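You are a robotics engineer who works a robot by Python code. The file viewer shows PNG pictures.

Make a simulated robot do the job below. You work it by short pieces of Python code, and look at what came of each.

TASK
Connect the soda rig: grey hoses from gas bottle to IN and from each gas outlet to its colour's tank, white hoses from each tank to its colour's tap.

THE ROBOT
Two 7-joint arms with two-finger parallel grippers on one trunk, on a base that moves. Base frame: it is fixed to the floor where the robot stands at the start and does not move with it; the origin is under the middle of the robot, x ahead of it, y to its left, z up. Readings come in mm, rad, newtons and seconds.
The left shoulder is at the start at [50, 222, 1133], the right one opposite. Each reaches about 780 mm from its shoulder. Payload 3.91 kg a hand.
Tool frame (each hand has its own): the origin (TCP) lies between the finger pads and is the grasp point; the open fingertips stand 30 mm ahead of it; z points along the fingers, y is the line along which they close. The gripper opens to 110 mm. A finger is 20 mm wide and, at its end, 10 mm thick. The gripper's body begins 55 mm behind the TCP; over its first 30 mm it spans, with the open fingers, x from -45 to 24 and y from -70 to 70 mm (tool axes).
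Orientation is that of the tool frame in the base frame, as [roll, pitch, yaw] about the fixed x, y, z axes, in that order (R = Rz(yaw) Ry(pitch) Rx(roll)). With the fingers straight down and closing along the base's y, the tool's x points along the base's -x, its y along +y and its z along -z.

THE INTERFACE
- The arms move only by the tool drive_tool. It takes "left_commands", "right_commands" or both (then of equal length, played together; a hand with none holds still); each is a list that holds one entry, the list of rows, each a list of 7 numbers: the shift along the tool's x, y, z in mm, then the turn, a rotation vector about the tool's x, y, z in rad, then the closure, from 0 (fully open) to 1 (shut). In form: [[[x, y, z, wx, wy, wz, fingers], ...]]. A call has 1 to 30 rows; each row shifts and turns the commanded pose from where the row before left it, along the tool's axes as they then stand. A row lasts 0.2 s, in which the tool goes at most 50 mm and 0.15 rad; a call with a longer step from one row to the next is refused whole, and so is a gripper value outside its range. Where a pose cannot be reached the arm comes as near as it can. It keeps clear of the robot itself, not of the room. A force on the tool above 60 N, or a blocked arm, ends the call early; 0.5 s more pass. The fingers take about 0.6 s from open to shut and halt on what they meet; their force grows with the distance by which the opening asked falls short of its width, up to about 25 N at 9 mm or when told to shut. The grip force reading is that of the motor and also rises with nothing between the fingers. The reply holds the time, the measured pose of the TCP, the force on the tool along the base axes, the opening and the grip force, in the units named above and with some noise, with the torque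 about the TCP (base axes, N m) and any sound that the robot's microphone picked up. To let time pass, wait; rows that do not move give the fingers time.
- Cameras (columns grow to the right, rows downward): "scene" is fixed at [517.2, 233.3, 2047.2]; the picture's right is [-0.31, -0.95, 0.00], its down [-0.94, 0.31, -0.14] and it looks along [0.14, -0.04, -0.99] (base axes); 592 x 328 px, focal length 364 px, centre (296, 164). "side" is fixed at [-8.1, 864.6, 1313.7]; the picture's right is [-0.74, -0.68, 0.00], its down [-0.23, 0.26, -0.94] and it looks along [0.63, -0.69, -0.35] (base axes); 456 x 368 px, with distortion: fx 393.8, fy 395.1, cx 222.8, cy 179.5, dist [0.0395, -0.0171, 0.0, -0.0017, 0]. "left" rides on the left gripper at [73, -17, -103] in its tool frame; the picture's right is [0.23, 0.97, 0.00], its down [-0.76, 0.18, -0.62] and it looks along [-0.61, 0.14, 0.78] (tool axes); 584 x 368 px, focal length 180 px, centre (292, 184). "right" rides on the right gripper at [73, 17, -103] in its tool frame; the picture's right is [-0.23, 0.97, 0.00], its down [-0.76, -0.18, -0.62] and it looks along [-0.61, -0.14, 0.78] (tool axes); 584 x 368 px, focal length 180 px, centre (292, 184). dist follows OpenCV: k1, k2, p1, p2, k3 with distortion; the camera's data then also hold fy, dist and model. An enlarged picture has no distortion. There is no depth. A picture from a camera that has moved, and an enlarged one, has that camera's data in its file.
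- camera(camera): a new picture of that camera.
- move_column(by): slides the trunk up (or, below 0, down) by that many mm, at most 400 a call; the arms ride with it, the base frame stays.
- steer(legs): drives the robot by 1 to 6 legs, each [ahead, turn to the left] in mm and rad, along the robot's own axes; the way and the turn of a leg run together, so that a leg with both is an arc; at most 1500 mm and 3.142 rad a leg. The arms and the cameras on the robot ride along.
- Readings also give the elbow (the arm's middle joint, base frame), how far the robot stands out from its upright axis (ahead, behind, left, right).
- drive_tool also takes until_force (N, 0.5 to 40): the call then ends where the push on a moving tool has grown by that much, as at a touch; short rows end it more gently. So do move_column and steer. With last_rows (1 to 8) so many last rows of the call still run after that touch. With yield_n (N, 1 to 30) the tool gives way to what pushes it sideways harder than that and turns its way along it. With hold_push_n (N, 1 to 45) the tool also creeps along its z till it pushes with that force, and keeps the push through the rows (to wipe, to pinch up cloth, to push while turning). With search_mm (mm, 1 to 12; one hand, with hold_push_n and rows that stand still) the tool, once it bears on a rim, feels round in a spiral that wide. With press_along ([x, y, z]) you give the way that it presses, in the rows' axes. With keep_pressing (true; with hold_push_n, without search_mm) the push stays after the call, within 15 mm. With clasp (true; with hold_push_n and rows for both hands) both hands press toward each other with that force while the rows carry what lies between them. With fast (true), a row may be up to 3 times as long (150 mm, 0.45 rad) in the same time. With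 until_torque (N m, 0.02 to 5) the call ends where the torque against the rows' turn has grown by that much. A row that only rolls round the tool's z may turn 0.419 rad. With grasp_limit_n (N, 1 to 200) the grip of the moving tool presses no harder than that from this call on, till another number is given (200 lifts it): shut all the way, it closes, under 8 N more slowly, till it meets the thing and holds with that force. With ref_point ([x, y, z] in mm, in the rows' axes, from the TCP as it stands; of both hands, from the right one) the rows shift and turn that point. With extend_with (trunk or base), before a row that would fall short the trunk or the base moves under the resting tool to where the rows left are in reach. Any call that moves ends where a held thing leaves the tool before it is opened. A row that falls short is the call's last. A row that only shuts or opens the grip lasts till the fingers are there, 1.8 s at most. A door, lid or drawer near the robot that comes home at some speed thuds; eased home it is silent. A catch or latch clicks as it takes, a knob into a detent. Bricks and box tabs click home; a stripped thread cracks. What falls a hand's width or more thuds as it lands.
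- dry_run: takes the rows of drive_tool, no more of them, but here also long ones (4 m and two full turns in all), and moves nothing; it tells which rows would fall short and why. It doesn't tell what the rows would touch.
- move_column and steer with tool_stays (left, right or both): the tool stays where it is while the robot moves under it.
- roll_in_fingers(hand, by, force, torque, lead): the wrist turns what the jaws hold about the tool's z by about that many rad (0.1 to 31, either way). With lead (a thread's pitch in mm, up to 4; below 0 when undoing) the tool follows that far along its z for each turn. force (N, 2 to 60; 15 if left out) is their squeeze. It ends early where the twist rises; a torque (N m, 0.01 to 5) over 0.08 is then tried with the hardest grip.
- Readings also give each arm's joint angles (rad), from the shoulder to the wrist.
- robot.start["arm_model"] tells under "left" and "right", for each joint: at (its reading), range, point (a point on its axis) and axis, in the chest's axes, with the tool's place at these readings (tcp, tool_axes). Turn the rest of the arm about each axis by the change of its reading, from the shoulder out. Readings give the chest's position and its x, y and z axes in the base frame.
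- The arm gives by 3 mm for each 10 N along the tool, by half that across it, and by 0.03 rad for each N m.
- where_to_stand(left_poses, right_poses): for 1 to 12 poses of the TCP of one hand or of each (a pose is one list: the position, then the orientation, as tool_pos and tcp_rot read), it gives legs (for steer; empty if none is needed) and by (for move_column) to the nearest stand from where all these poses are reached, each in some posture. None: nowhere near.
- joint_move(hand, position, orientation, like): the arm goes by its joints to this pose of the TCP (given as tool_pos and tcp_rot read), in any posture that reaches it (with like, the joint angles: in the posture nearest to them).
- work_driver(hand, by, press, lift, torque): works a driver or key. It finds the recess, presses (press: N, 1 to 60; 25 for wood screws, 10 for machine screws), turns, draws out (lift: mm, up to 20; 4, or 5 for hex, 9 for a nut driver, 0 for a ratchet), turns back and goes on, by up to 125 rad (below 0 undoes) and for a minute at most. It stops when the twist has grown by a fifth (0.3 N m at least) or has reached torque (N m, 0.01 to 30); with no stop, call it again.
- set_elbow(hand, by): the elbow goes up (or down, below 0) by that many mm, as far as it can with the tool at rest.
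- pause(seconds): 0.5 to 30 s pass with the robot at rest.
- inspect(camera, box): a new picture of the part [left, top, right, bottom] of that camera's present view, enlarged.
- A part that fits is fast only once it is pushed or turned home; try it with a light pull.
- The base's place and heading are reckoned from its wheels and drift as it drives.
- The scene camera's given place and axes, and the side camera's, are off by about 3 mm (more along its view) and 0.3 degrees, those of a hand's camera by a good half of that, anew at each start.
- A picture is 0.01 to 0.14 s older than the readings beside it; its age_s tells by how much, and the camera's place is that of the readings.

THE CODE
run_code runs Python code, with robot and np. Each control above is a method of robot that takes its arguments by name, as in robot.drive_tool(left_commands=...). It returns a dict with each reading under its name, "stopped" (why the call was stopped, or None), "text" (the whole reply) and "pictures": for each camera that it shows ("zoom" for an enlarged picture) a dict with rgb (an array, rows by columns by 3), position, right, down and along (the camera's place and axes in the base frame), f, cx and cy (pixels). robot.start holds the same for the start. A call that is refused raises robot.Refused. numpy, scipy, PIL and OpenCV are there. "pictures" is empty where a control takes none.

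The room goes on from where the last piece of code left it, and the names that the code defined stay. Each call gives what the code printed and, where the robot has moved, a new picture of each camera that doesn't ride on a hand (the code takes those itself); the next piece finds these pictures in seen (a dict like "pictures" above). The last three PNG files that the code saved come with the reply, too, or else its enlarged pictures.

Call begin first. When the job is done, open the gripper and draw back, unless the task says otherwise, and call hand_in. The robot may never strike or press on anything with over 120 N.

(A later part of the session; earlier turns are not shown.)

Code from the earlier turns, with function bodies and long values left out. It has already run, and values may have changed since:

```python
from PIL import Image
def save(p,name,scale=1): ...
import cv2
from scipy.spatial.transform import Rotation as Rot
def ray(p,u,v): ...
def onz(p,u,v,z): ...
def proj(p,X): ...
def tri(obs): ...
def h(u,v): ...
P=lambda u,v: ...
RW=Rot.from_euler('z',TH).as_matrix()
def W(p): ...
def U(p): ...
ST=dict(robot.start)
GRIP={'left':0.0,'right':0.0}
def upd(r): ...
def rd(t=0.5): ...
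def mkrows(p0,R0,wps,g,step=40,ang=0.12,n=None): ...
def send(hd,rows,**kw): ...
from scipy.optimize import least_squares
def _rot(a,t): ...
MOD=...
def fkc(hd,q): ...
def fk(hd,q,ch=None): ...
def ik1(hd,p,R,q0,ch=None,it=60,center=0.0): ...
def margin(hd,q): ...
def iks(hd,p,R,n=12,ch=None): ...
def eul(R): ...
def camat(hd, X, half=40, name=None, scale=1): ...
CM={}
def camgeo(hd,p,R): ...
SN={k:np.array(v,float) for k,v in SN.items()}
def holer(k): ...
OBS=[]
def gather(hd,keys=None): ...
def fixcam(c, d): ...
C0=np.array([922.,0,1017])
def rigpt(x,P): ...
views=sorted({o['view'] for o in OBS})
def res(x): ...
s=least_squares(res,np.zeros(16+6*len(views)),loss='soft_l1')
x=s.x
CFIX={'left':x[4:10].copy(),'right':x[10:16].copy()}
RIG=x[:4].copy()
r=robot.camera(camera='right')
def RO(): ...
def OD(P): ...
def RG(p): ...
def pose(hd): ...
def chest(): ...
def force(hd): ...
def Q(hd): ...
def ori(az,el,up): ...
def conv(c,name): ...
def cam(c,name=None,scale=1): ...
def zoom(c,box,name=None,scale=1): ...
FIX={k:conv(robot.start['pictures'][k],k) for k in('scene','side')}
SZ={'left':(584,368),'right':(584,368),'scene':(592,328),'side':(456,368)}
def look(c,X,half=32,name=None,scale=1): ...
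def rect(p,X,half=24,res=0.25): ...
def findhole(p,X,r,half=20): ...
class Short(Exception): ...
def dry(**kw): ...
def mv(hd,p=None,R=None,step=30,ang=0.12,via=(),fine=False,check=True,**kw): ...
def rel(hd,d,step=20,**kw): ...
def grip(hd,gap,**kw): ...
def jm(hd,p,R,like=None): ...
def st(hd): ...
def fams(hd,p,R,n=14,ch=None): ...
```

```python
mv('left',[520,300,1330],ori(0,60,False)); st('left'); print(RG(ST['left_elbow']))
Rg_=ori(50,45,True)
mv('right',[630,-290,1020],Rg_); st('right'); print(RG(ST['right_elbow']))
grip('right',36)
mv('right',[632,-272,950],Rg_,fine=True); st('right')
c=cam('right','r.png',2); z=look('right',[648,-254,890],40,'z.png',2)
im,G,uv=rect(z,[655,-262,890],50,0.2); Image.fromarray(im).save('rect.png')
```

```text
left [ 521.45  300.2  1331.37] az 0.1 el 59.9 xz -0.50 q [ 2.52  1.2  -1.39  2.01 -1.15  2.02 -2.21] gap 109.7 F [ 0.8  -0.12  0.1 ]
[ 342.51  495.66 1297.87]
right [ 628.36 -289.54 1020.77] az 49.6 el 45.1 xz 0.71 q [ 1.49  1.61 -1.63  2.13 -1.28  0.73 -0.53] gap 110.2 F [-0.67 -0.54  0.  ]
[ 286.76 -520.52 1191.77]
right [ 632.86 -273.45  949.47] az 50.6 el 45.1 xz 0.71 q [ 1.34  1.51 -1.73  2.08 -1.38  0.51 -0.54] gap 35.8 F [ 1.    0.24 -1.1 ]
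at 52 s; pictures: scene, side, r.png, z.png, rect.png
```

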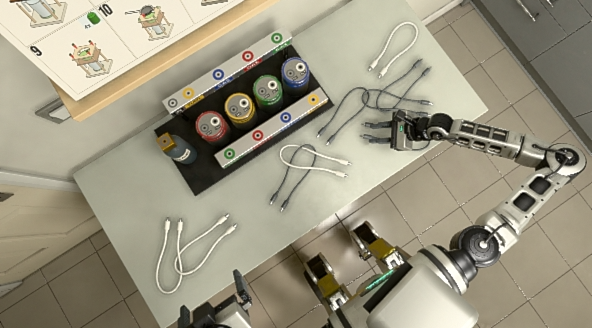

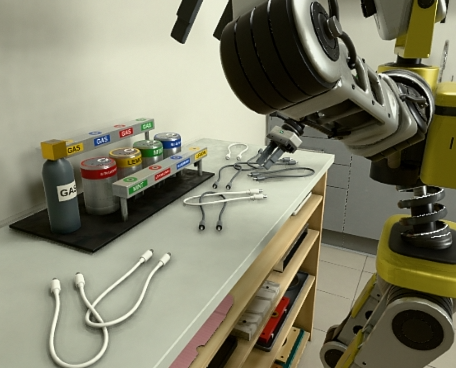

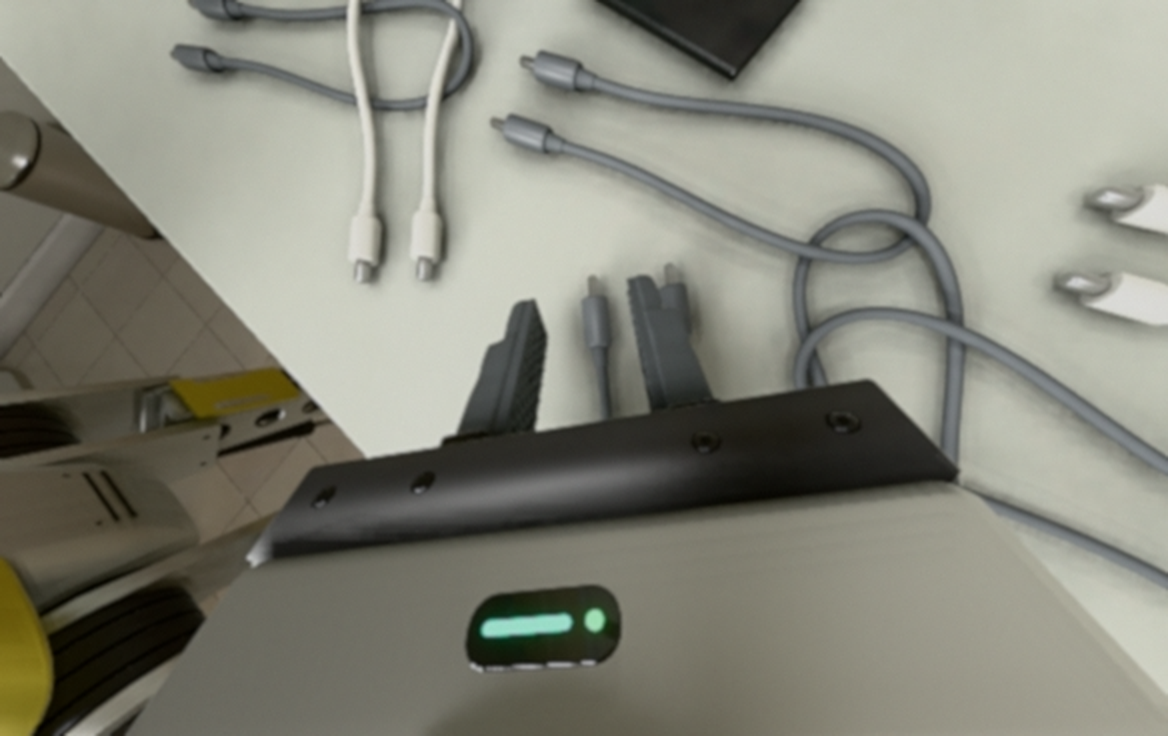

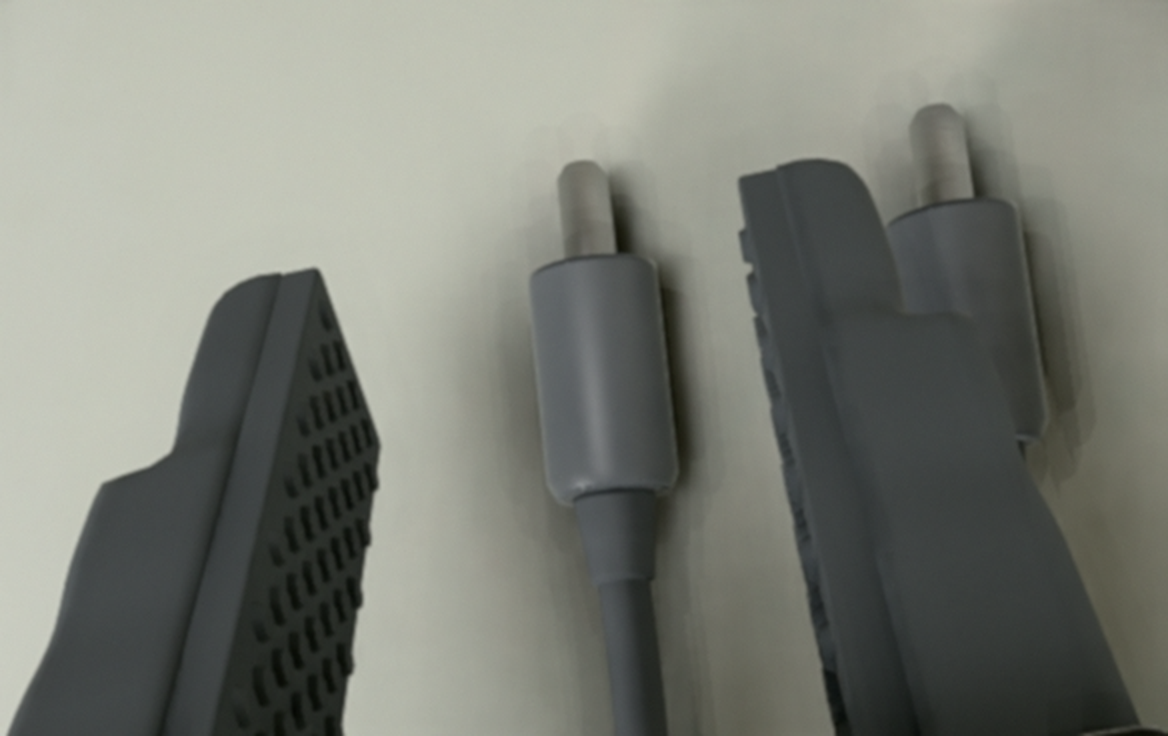

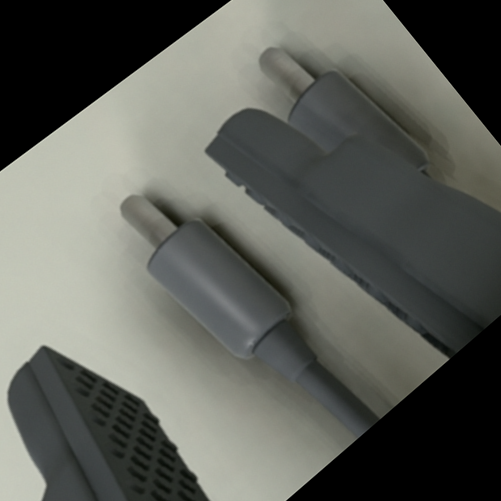

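```python
az=46; a=np.array([np.cos(np.radians(az)),np.sin(np.radians(az)),0]); rear=np.array([638,-266.6,882]); Rg_=ori(az,45,True)
tcp=rear+9*a-Rg_@np.array([-10,0,30])
mv('right',tcp+[0,0,12],Rg_,fine=True); st('right')
r=rel('right',[0,0,-18],step=2,until_force=2.5); print(r['text'][:200]); st('right')
p,R=pose('right'); print('corner',p+R@[-10,0,30])
rel('right',[0,0,1.5]); rd(); st('right')
z=look('right',[648,-254,890],40,'z.png',2); look('side',[648,-254,900],30,'s.png',2);
```

```text
right [ 633.   -268.51  921.77] az 46.0 el 45.1 xz 0.71 q [ 1.28  1.48 -1.77  2.08 -1.61  0.4  -0.32] gap 35.8 F [ 0.02 -0.32 -0.7 ]
STOPPED stopped in row 9 (right hand): the force on the tool changed by as much as was asked; the commanded pose now lies on the row's line, as far along as the tool got
clock: 55.7
left_tool_pos: [415.3, 426.6, 1330.4]
left_tcp_rot: [-3.139, 0.525, -2.862]
left_ft_force: [0.4, 0.3, 0.2]
left_ft_torque: [0.02, -0.02, -0.04]
left_finger_gap: 109.7
left_grasp_force: 0.1
right [ 633.25 -269.1   909.47] az 46.0 el 45.1 xz 0.71 q [ 1.25  1.46 -1.78  2.06 -1.63  0.36 -0.32] gap 35.8 F [-0.1   0.03  0.5 ]
corner [ 643.05 -259.    881.15]
right [ 633.18 -269.7   909.87] az 46.0 el 45.1 xz 0.71 q [ 1.26  1.46 -1.78  2.07 -1.63  0.36 -0.31] gap 35.8 F [0.18 0.26 0.3 ]
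at 57 s; pictures: scene, side, z.png, s.png
```

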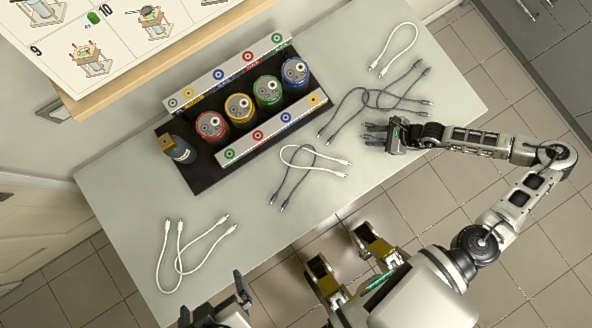

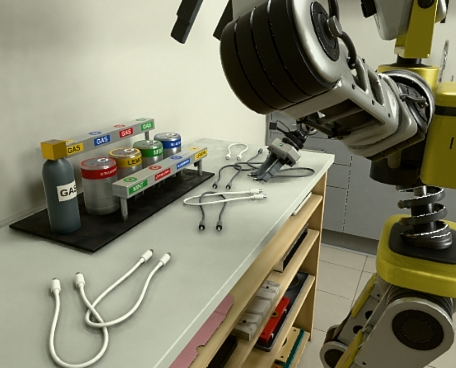

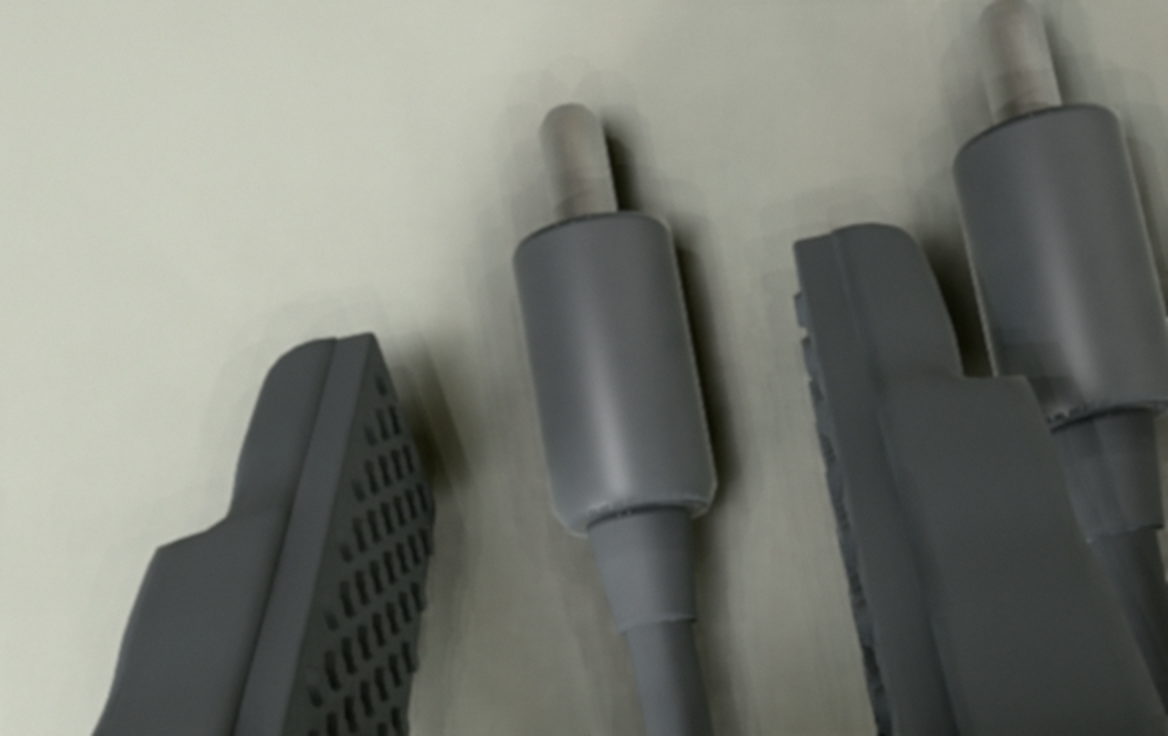

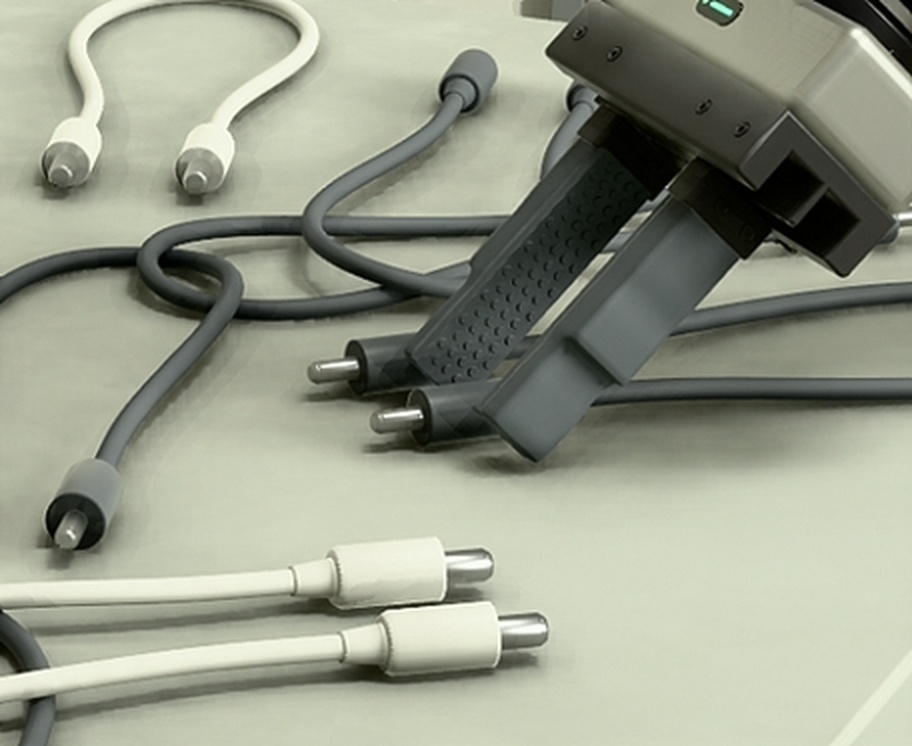

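```python
print(grip('right',0),ST['right_grasp_force'])
z0=look('right',[648,-254,890],40,'z0.png',1)
rel('right',[0,0,30],step=8)
mv('right',pose('right')[0]+[0,0,130],step=15); st('right')
p,R=pose('right'); look('right',p+R@[0,0,30],40,'z.png',1); look('side',[600,-300,960],70,'s.png',2);
```

```text
13.8 25.6
right [ 631.65 -268.13 1071.87] az 46.0 el 45.1 xz 0.71 q [ 1.5   1.58 -1.45  2.2  -1.37  0.84 -0.24] gap 13.8 F [0.49 0.28 0.  ]
at 61 s; pictures: scene, side, z0.png, z.png, s.png
```

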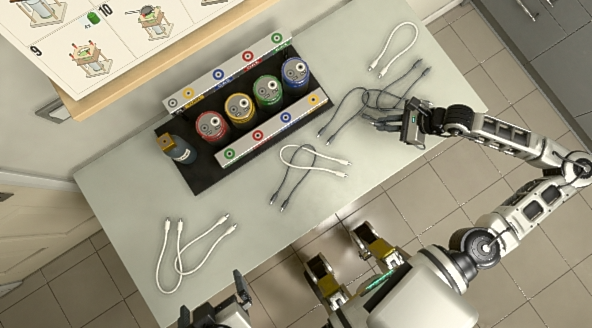

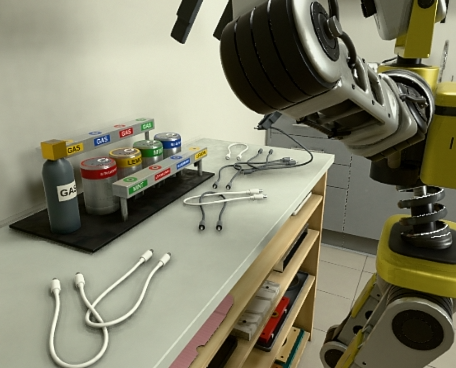

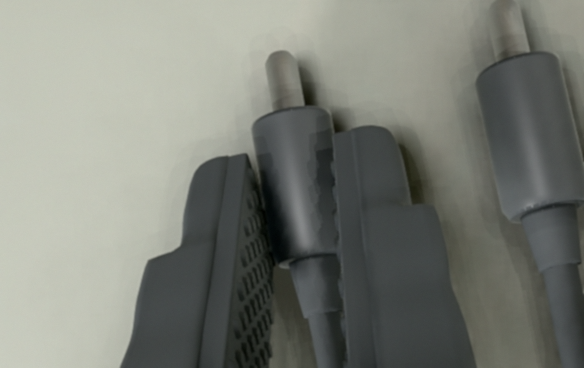

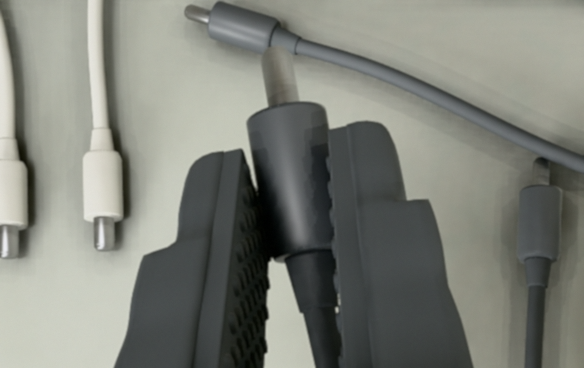

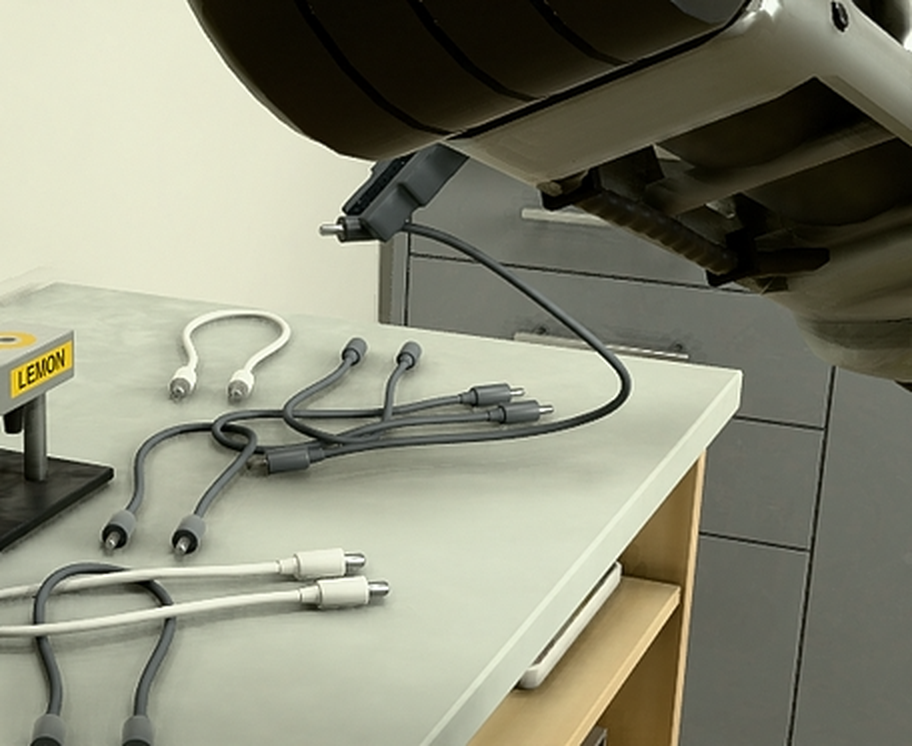

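```python
mv('left',[480,420,1150],ori(20,60,False)); 
r=upd(robot.set_elbow(hand='left',by=-200)); st('left'); print(RG(ST['left_elbow']))
mv('right',[700,-200,1300],ori(40,30,True),step=15,ang=0.06); st('right')
rd(2)
look('side',[680,-220,1100],110,'s.png',2); look('scene',[680,-220,1100],90,'t.png',2); cam('right','r.png',1);
```

```text
left [ 479.82  421.93 1149.77] az 20.4 el 60.0 xz -0.50 q [ 2.53  1.97 -1.68  2.46 -1.6   1.98 -2.37] gap 109.7 F [-0.04 -0.51 -0.4 ]
[ 219.57  507.95 1110.17]
right [ 700.74 -200.86 1299.07] az 40.4 el 30.0 xz 0.87 q [ 1.88  1.15 -1.23  1.91 -1.38  1.07  0.17] gap 13.8 F [ 0.94 -0.37 -0.6 ]
at 72 s; pictures: scene, side, s.png, t.png, r.png
```

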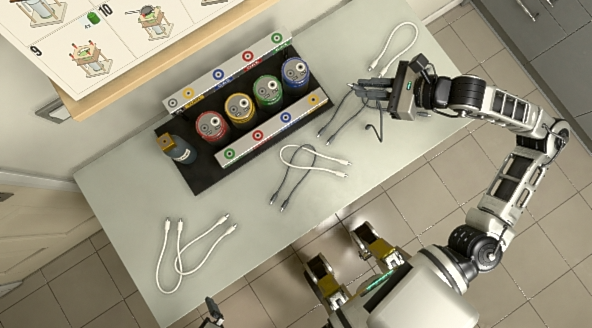

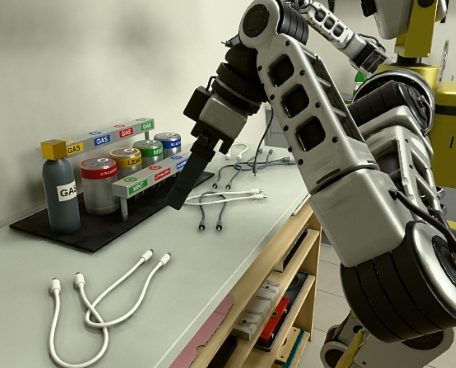

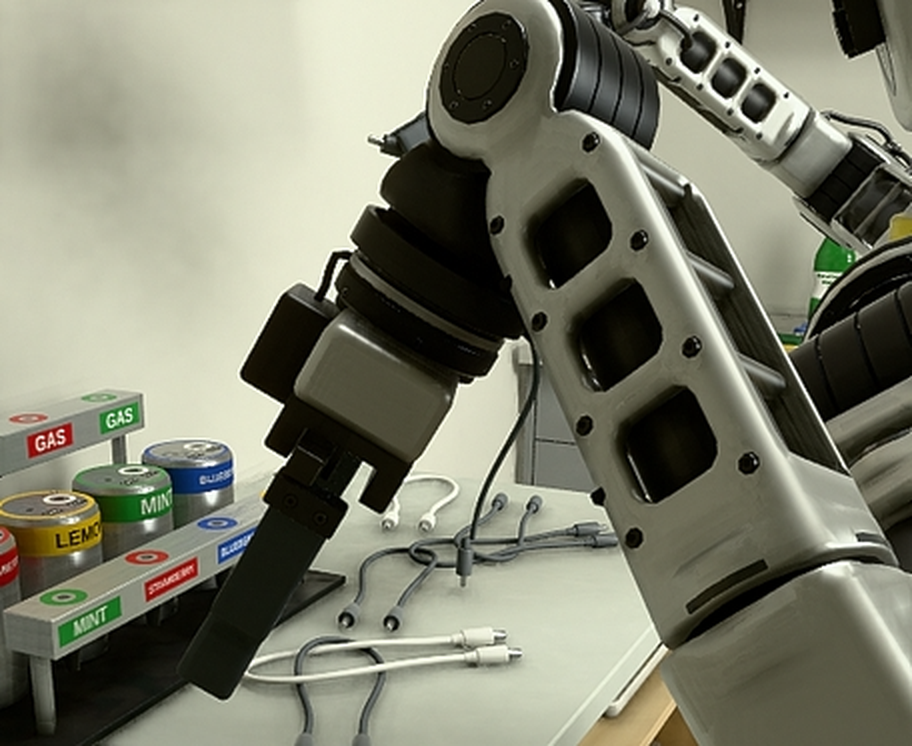

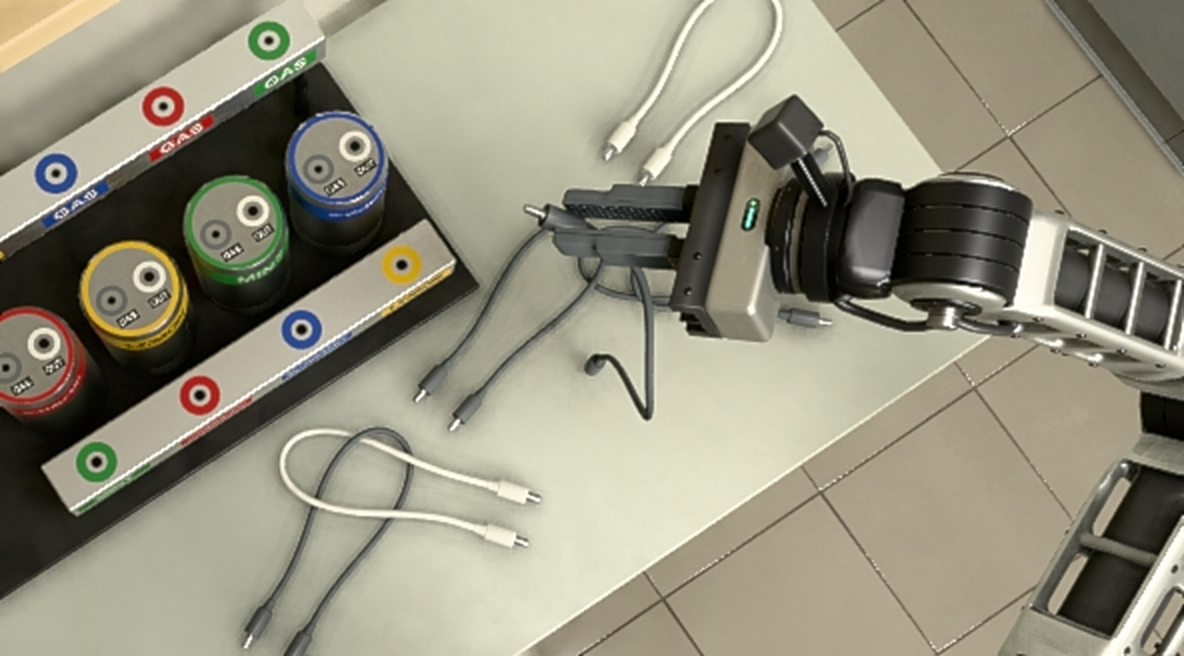

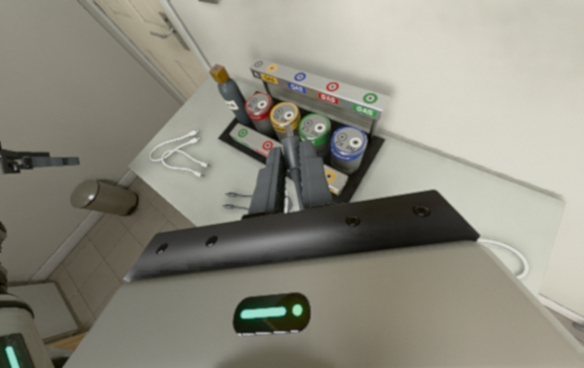

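```python
def rolled(az,el,deg): return ori(az,el,True)@Rot.from_euler('z',np.radians(deg)).as_matrix()
mv('right',[740,-130,1300],rolled(15,45,180),via=[([720,-170,1310],rolled(28,38,90))],step=15,ang=0.08); st('right')
mv('left',[600,200,1080],ori(-35,45,False)); st('left')
rd(2)
look('scene',[720,-100,1200],70,'t.png',2); cam('left','l.png',2); p,R=pose('right'); look('right',p+R@[0,0,30],40,'z.png',1);
```

```text
Traceback (most recent call last):
  File "code24", line 3, in <module>
    mv('right',[740,-130,1300],rolled(15,45,180),via=[([720,-170,1310],rolled(28,38,90))],step=15,ang=0.08); st('right')
    ~~^^^^^^^^^^^^^^^^^^^^^^^^^^^^^^^^^^^^^^^^^^^^^^^^^^^^^^^^^^^^^^^^^^^^^^^^^^^^^^^^^^^^^^^^^^^^^^^^^^^^^
  File "code19", line 60, in mv
    if t: raise Short(t)
          ^^^^^^^^^^^^^^
Short: right hand would fall short: row 9, 10 (row 9: joint 6, 7 at its end (1 is at the shoulder); short by 8.0 mm and 0.297 rad; another posture of the arm reaches the last pose; with extend_with the robot looks for a place from which the rows are in reach)
at 72 s; pictures: scene, side
```

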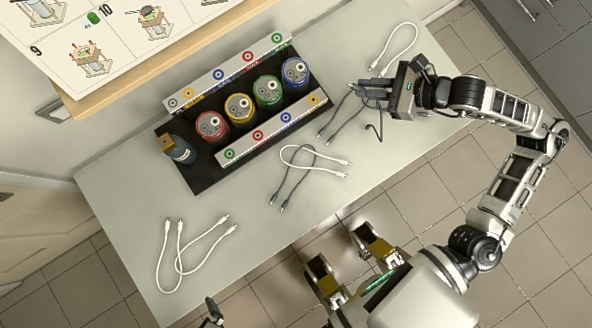

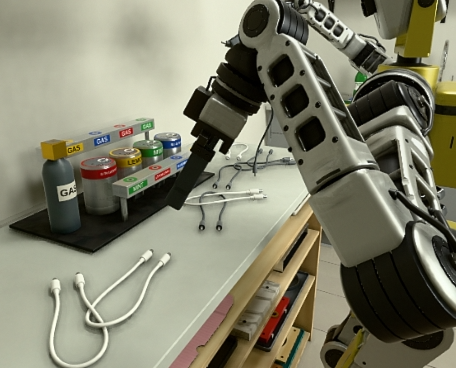

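```python
pt=np.array([750,-130,1290.]); Rt=ori(15,40,False)
F=fams('right',pt,Rt); print(F)
q=[f for f in F if f[4]>0 and f[2]<0][0]
for s in np.linspace(0,1,6):
    p,R,_=fk('right',Q('right')*(1-s)+q*s); print(p,R[:,2],R[:,0])
jm('right',pt,Rt,q); st('right')
mv('left',[600,200,1080],ori(-35,45,False)); st('left')
rd(2)
look('scene',[720,-100,1200],70,'t.png',2); cam('left','l.png',2); p,R=pose('right'); look('right',p+R@[0,0,30],40,'z.png',1);
```

```text
[[ 2.07  0.73 -1.46  1.77 -1.75  1.33 -2.29]
 [ 1.89  0.7  -1.23  1.77  1.28 -1.46  0.81]
 [ 1.47  0.42 -0.6   1.77  0.88 -1.88  0.6 ]]
[ 701.11 -201.74 1298.89] [ 0.66  0.56 -0.5 ] [0.38 0.33 0.87]
[ 667.05 -110.39 1396.26] [ 0.42  0.91 -0.01] [ 0.52 -0.23  0.82]
[ 677.47 -107.43 1489.74] [0.43 0.78 0.46] [ 0.78 -0.58  0.25]
[ 741.82 -138.45 1500.5 ] [0.74 0.47 0.49] [ 0.68 -0.52 -0.52]
[ 789.69 -145.96 1411.99] [0.96 0.27 0.01] [ 0.09 -0.27 -0.96]
[ 750.03 -130.01 1290.  ] [ 0.74  0.2  -0.64] [-0.62 -0.17 -0.77]
Traceback (most recent call last):
  File "code25", line 7, in <module>
    jm('right',pt,Rt,q); st('right')
    ~~^^^^^^^^^^^^^^^^^
  File "code19", line 73, in jm
    r=upd(robot.joint_move(hand=hd,position=[float(x) for x in OD(p)],orientation=eul(RO()@R),**kw))
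          ~~~~~~~~~~~~~~~~^^^^^^^^^^^^^^^^^^^^^^^^^^^^^^^^^^^^^^^^^^^^^^^^^^^^^^^^^^^^^^^^^^^^^^^^^
Refused: it found no way there; nothing moved
at 72 s; pictures: scene, side
```

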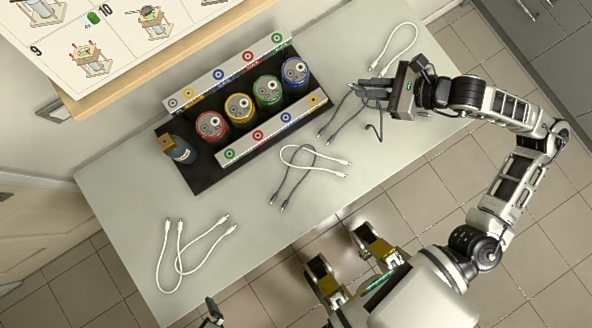

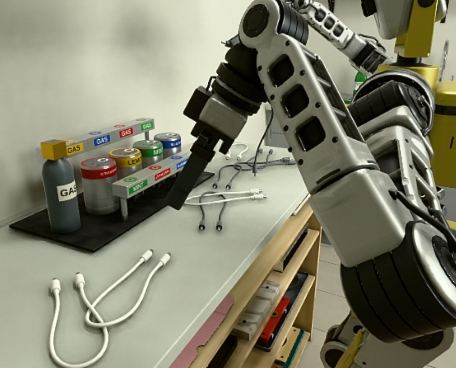

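```python
def jpath(hd,q1,n=3):
    q0=Q(hd); pa=fk(hd,q0)[0]; pb=fk(hd,q1)[0]; out=[]
    for i in range(1,n+1):
        s=i/n; qs=q0*(1-s)+q1*s; pt=pa*(1-s)+pb*s
        if i<n:
            m=MOD[hd]['rg']
            f=lambda y: np.r_[(fk(hd,np.r_[y,qs[4:]])[0]-pt)/100,(y-qs[:4])*0.5]
            qs=np.r_[least_squares(f,np.clip(qs[:4],m[:4,0]+0.06,m[:4,1]-0.06),bounds=(m[:4,0]+0.05,m[:4,1]-0.05)).x,qs[4:]]
        out.append(qs)
    return out
def jgo(hd,qs):
    for q in qs:
        p,R,_=fk(hd,q); jm(hd,p,R,q)
qs=jpath('right',q,3)
for a_ in qs:
    p,R,P=fk('right',a_); print(a_,p,R[:,2],R[:,0],'elbow',P[3],'wrist',P[5])
jgo('right',qs); st('right')
mv('left',[600,200,1080],ori(-35,45,False)); st('left')
rd(2)
look('scene',[720,-100,1200],70,'t.png',2); cam('left','l.png',2); p,R=pose('right'); look('right',p+R@[0,0,30],40,'z.png',1);
```

```text
[ 1.69  1.27 -1.41  1.98 -0.49  0.23  0.39] [ 719.83 -176.12 1297.59] [0.61 0.79 0.1 ] [ 0.75 -0.61  0.27] elbow [ 383.89 -498.66 1209.36] wrist [ 604.63 -326.08 1279.07]
[ 1.71  1.12 -1.4   2.18  0.4  -0.62  0.6 ] [ 738.24 -151.82 1294.93] [0.88 0.46 0.07] [ 0.35 -0.55 -0.76] elbow [ 423.06 -479.5  1217.03] wrist [ 570.24 -239.52 1281.2 ]
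[ 1.89  0.7  -1.23  1.77  1.28 -1.46  0.81] [ 750.03 -130.01 1290.  ] [ 0.74  0.2  -0.64] [-0.62 -0.17 -0.77] elbow [ 501.77 -398.06 1275.29] wrist [ 609.44 -167.73 1412.11]
Traceback (most recent call last):
  File "code26", line 18, in <module>
    jgo('right',qs); st('right')
    ~~~^^^^^^^^^^^^
  File "code26", line 14, in jgo
    p,R,_=fk(hd,q); jm(hd,p,R,q)
                    ~~^^^^^^^^^^
  File "code19", line 73, in jm
    r=upd(robot.joint_move(hand=hd,position=[float(x) for x in OD(p)],orientation=eul(RO()@R),**kw))
          ~~~~~~~~~~~~~~~~^^^^^^^^^^^^^^^^^^^^^^^^^^^^^^^^^^^^^^^^^^^^^^^^^^^^^^^^^^^^^^^^^^^^^^^^^
Refused: it found no way there; nothing moved
at 72 s; pictures: scene, side
```

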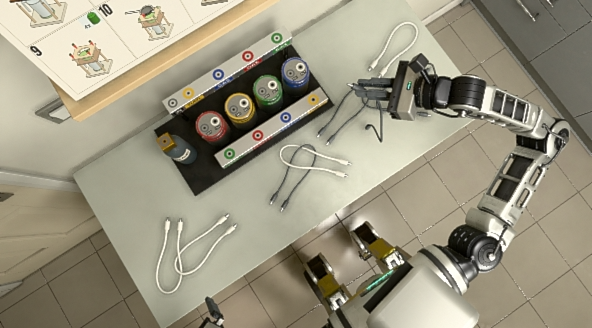

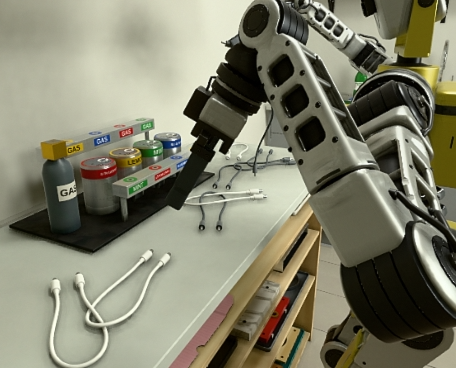

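```python
qs=jpath('right',q,10)
wps=[fk('right',a_)[:2] for a_ in qs]
rows=mkrows(*pose('right'),wps,1.0,45,0.145); print(len(rows))
print(robot.dry_run(right_commands=[rows[:30]])['text'])
for a_ in qs: print(a_)
```

```text
30
every row is in reach
[ 1.83  1.21 -1.29  1.88 -1.11  0.82  0.24]
[ 1.76  1.25 -1.35  1.9  -0.85  0.56  0.3 ]
[ 1.71  1.27 -1.4   1.95 -0.58  0.31  0.37]
[ 1.67  1.26 -1.43  2.03 -0.31  0.06  0.43]
[ 1.66  1.22 -1.44  2.11 -0.05 -0.2   0.49]
[ 1.68  1.17 -1.42  2.16  0.22 -0.45  0.56]
[ 1.73  1.09 -1.38  2.17  0.48 -0.7   0.62]
[ 1.78  0.98 -1.33  2.13  0.75 -0.95  0.69]
[ 1.84  0.85 -1.28  2.    1.02 -1.21  0.75]
[ 1.89  0.7  -1.23  1.77  1.28 -1.46  0.81]
at 72 s; pictures: scene, side
```

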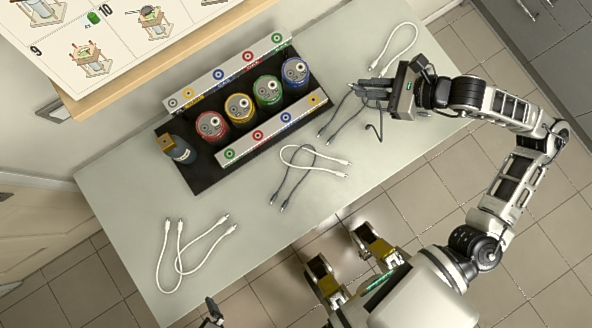

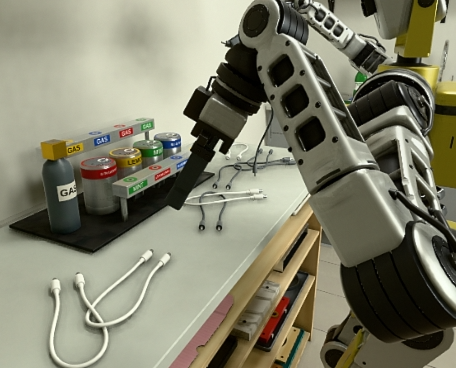

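```python
send('right',rows); st('right')
mv('left',[600,200,1080],ori(-35,45,False)); st('left')
rd(2)
look('scene',[720,-100,1200],70,'t.png',2); cam('left','l.png',2); p,R=pose('right'); look('right',p+R@[0,0,30],40,'z.png',1);
```

```text
right [ 749.52 -130.82 1289.47] az 14.8 el 40.4 xz -0.76 q [ 2.44  0.7  -1.95  1.76  1.62 -1.04  0.87] gap 13.8 F [ 0.04 -0.22  0.6 ]
Traceback (most recent call last):
  File "code28", line 3, in <module>
    mv('left',[600,200,1080],ori(-35,45,False)); st('left')
    ~~^^^^^^^^^^^^^^^^^^^^^^^^^^^^^^^^^^^^^^^^^
  File "code19", line 60, in mv
    if t: raise Short(t)
          ^^^^^^^^^^^^^^
Short: left hand would fall short: row 2, 3, 4, 5 (row 2: joint 4 at its end (1 is at the shoulder); short by 16.0 mm and 0.052 rad; another posture of the arm reaches the last pose; with extend_with the robot looks for a place from which the rows are in reach)
at 79 s; pictures: scene, side
```

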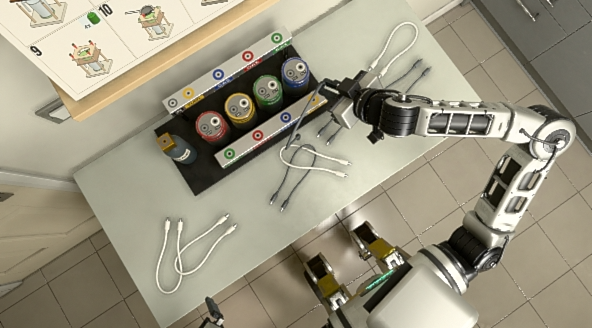

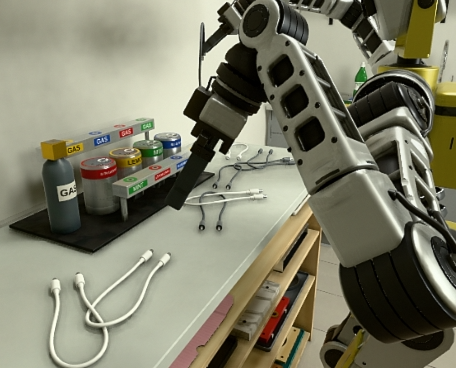

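```python
mv('left',[660,330,1150],ori(0,45,False)); st('left')
F=fams('left',[660,330,1150],ori(0,45,False)); print(F)
q=[f for f in F if f[4]>0 and f[2]<0][0]
try: jm('left',[660,330,1150],ori(0,45,False),q)
except Exception as e: print(e)
st('left')
rd(2)
look('scene',[720,-100,1200],70,'t.png',2); cam('left','l.png',2); p,R=pose('right'); look('right',p+R@[0,0,30],40,'z.png',1);
```

```text
left [ 658.72  330.22 1150.77] az -0.1 el 45.0 xz -0.71 q [ 2.17  1.47 -1.81  2.26 -1.87  1.25 -2.31] gap 109.7 F [0.13 0.48 0.1 ]
[[ 0.99  1.4  -0.56  2.26  1.21 -1.41  0.78]]
left [ 660.2   330.32 1150.37] az 0.0 el 45.0 xz -0.71 q [ 0.99  1.4  -0.57  2.25  1.21 -1.41  0.78] gap 109.7 F [ 1.03 -0.39  0.  ]
at 90 s; pictures: scene, side, t.png, l.png, z.png
```

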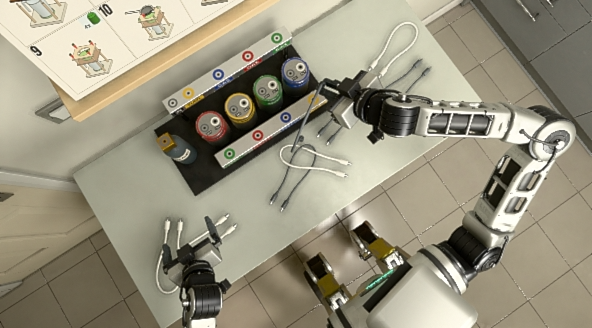

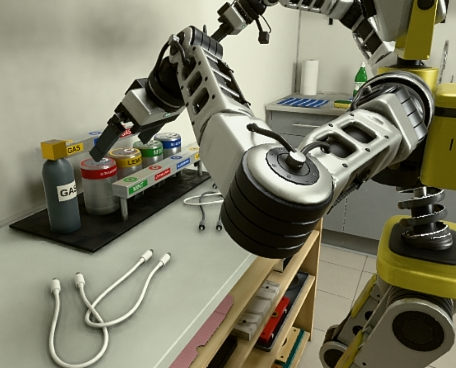

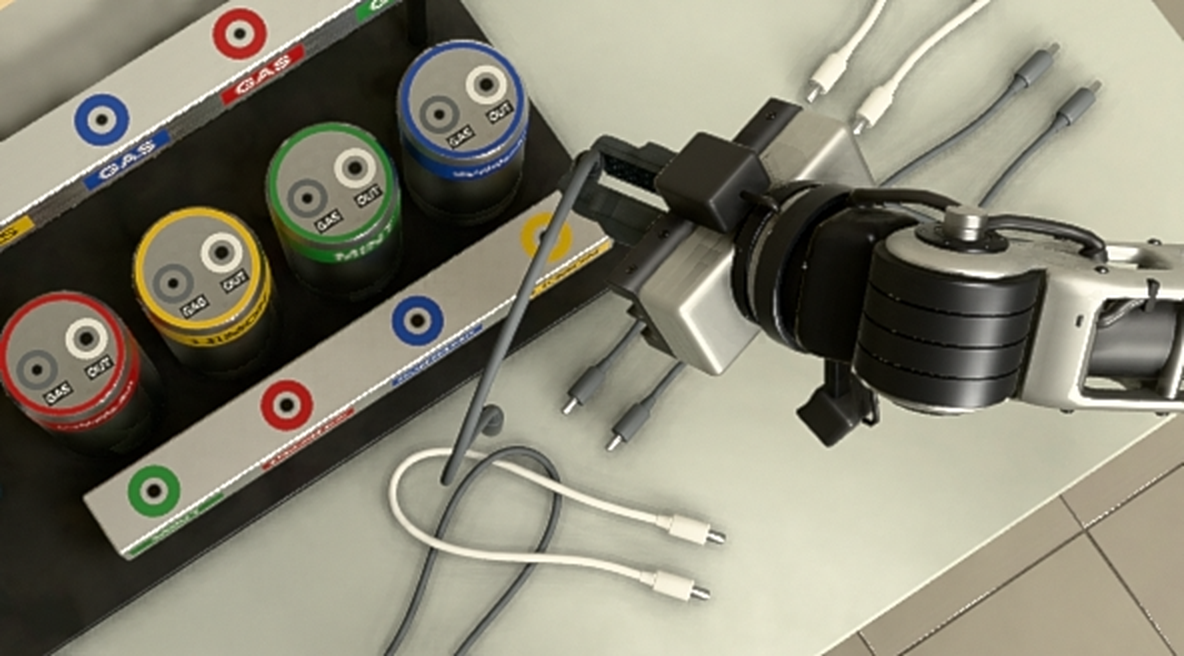

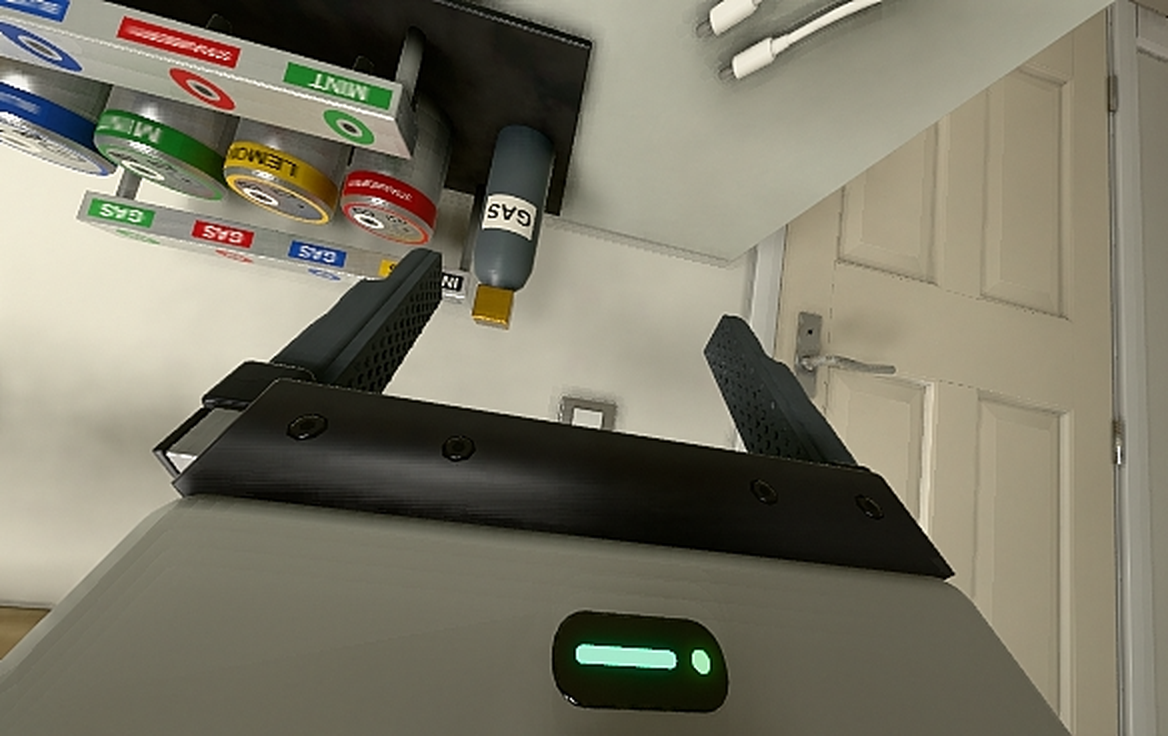

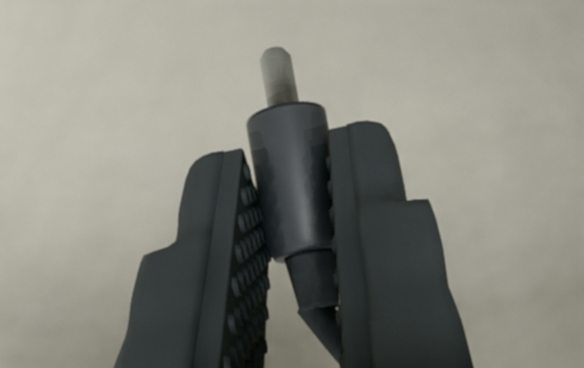

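```python
mv('left',[640,120,1090],ori(-35,45,False)); st('left')
rd(2)
A=look('scene',[715,-35,1050],25,'t.png',1); B=cam('left','l.png',2); C=look('side',[715,-35,1100],70,'s.png',1);
```

```text
left [ 638.52  121.12 1087.87] az -34.4 el 45.1 xz -0.71 q [ 1.01  0.88 -0.81  2.38  1.03 -1.43  0.66] gap 109.7 F [ 0.74  1.14 -0.7 ]
at 96 s; pictures: scene, side, t.png, l.png, s.png
```

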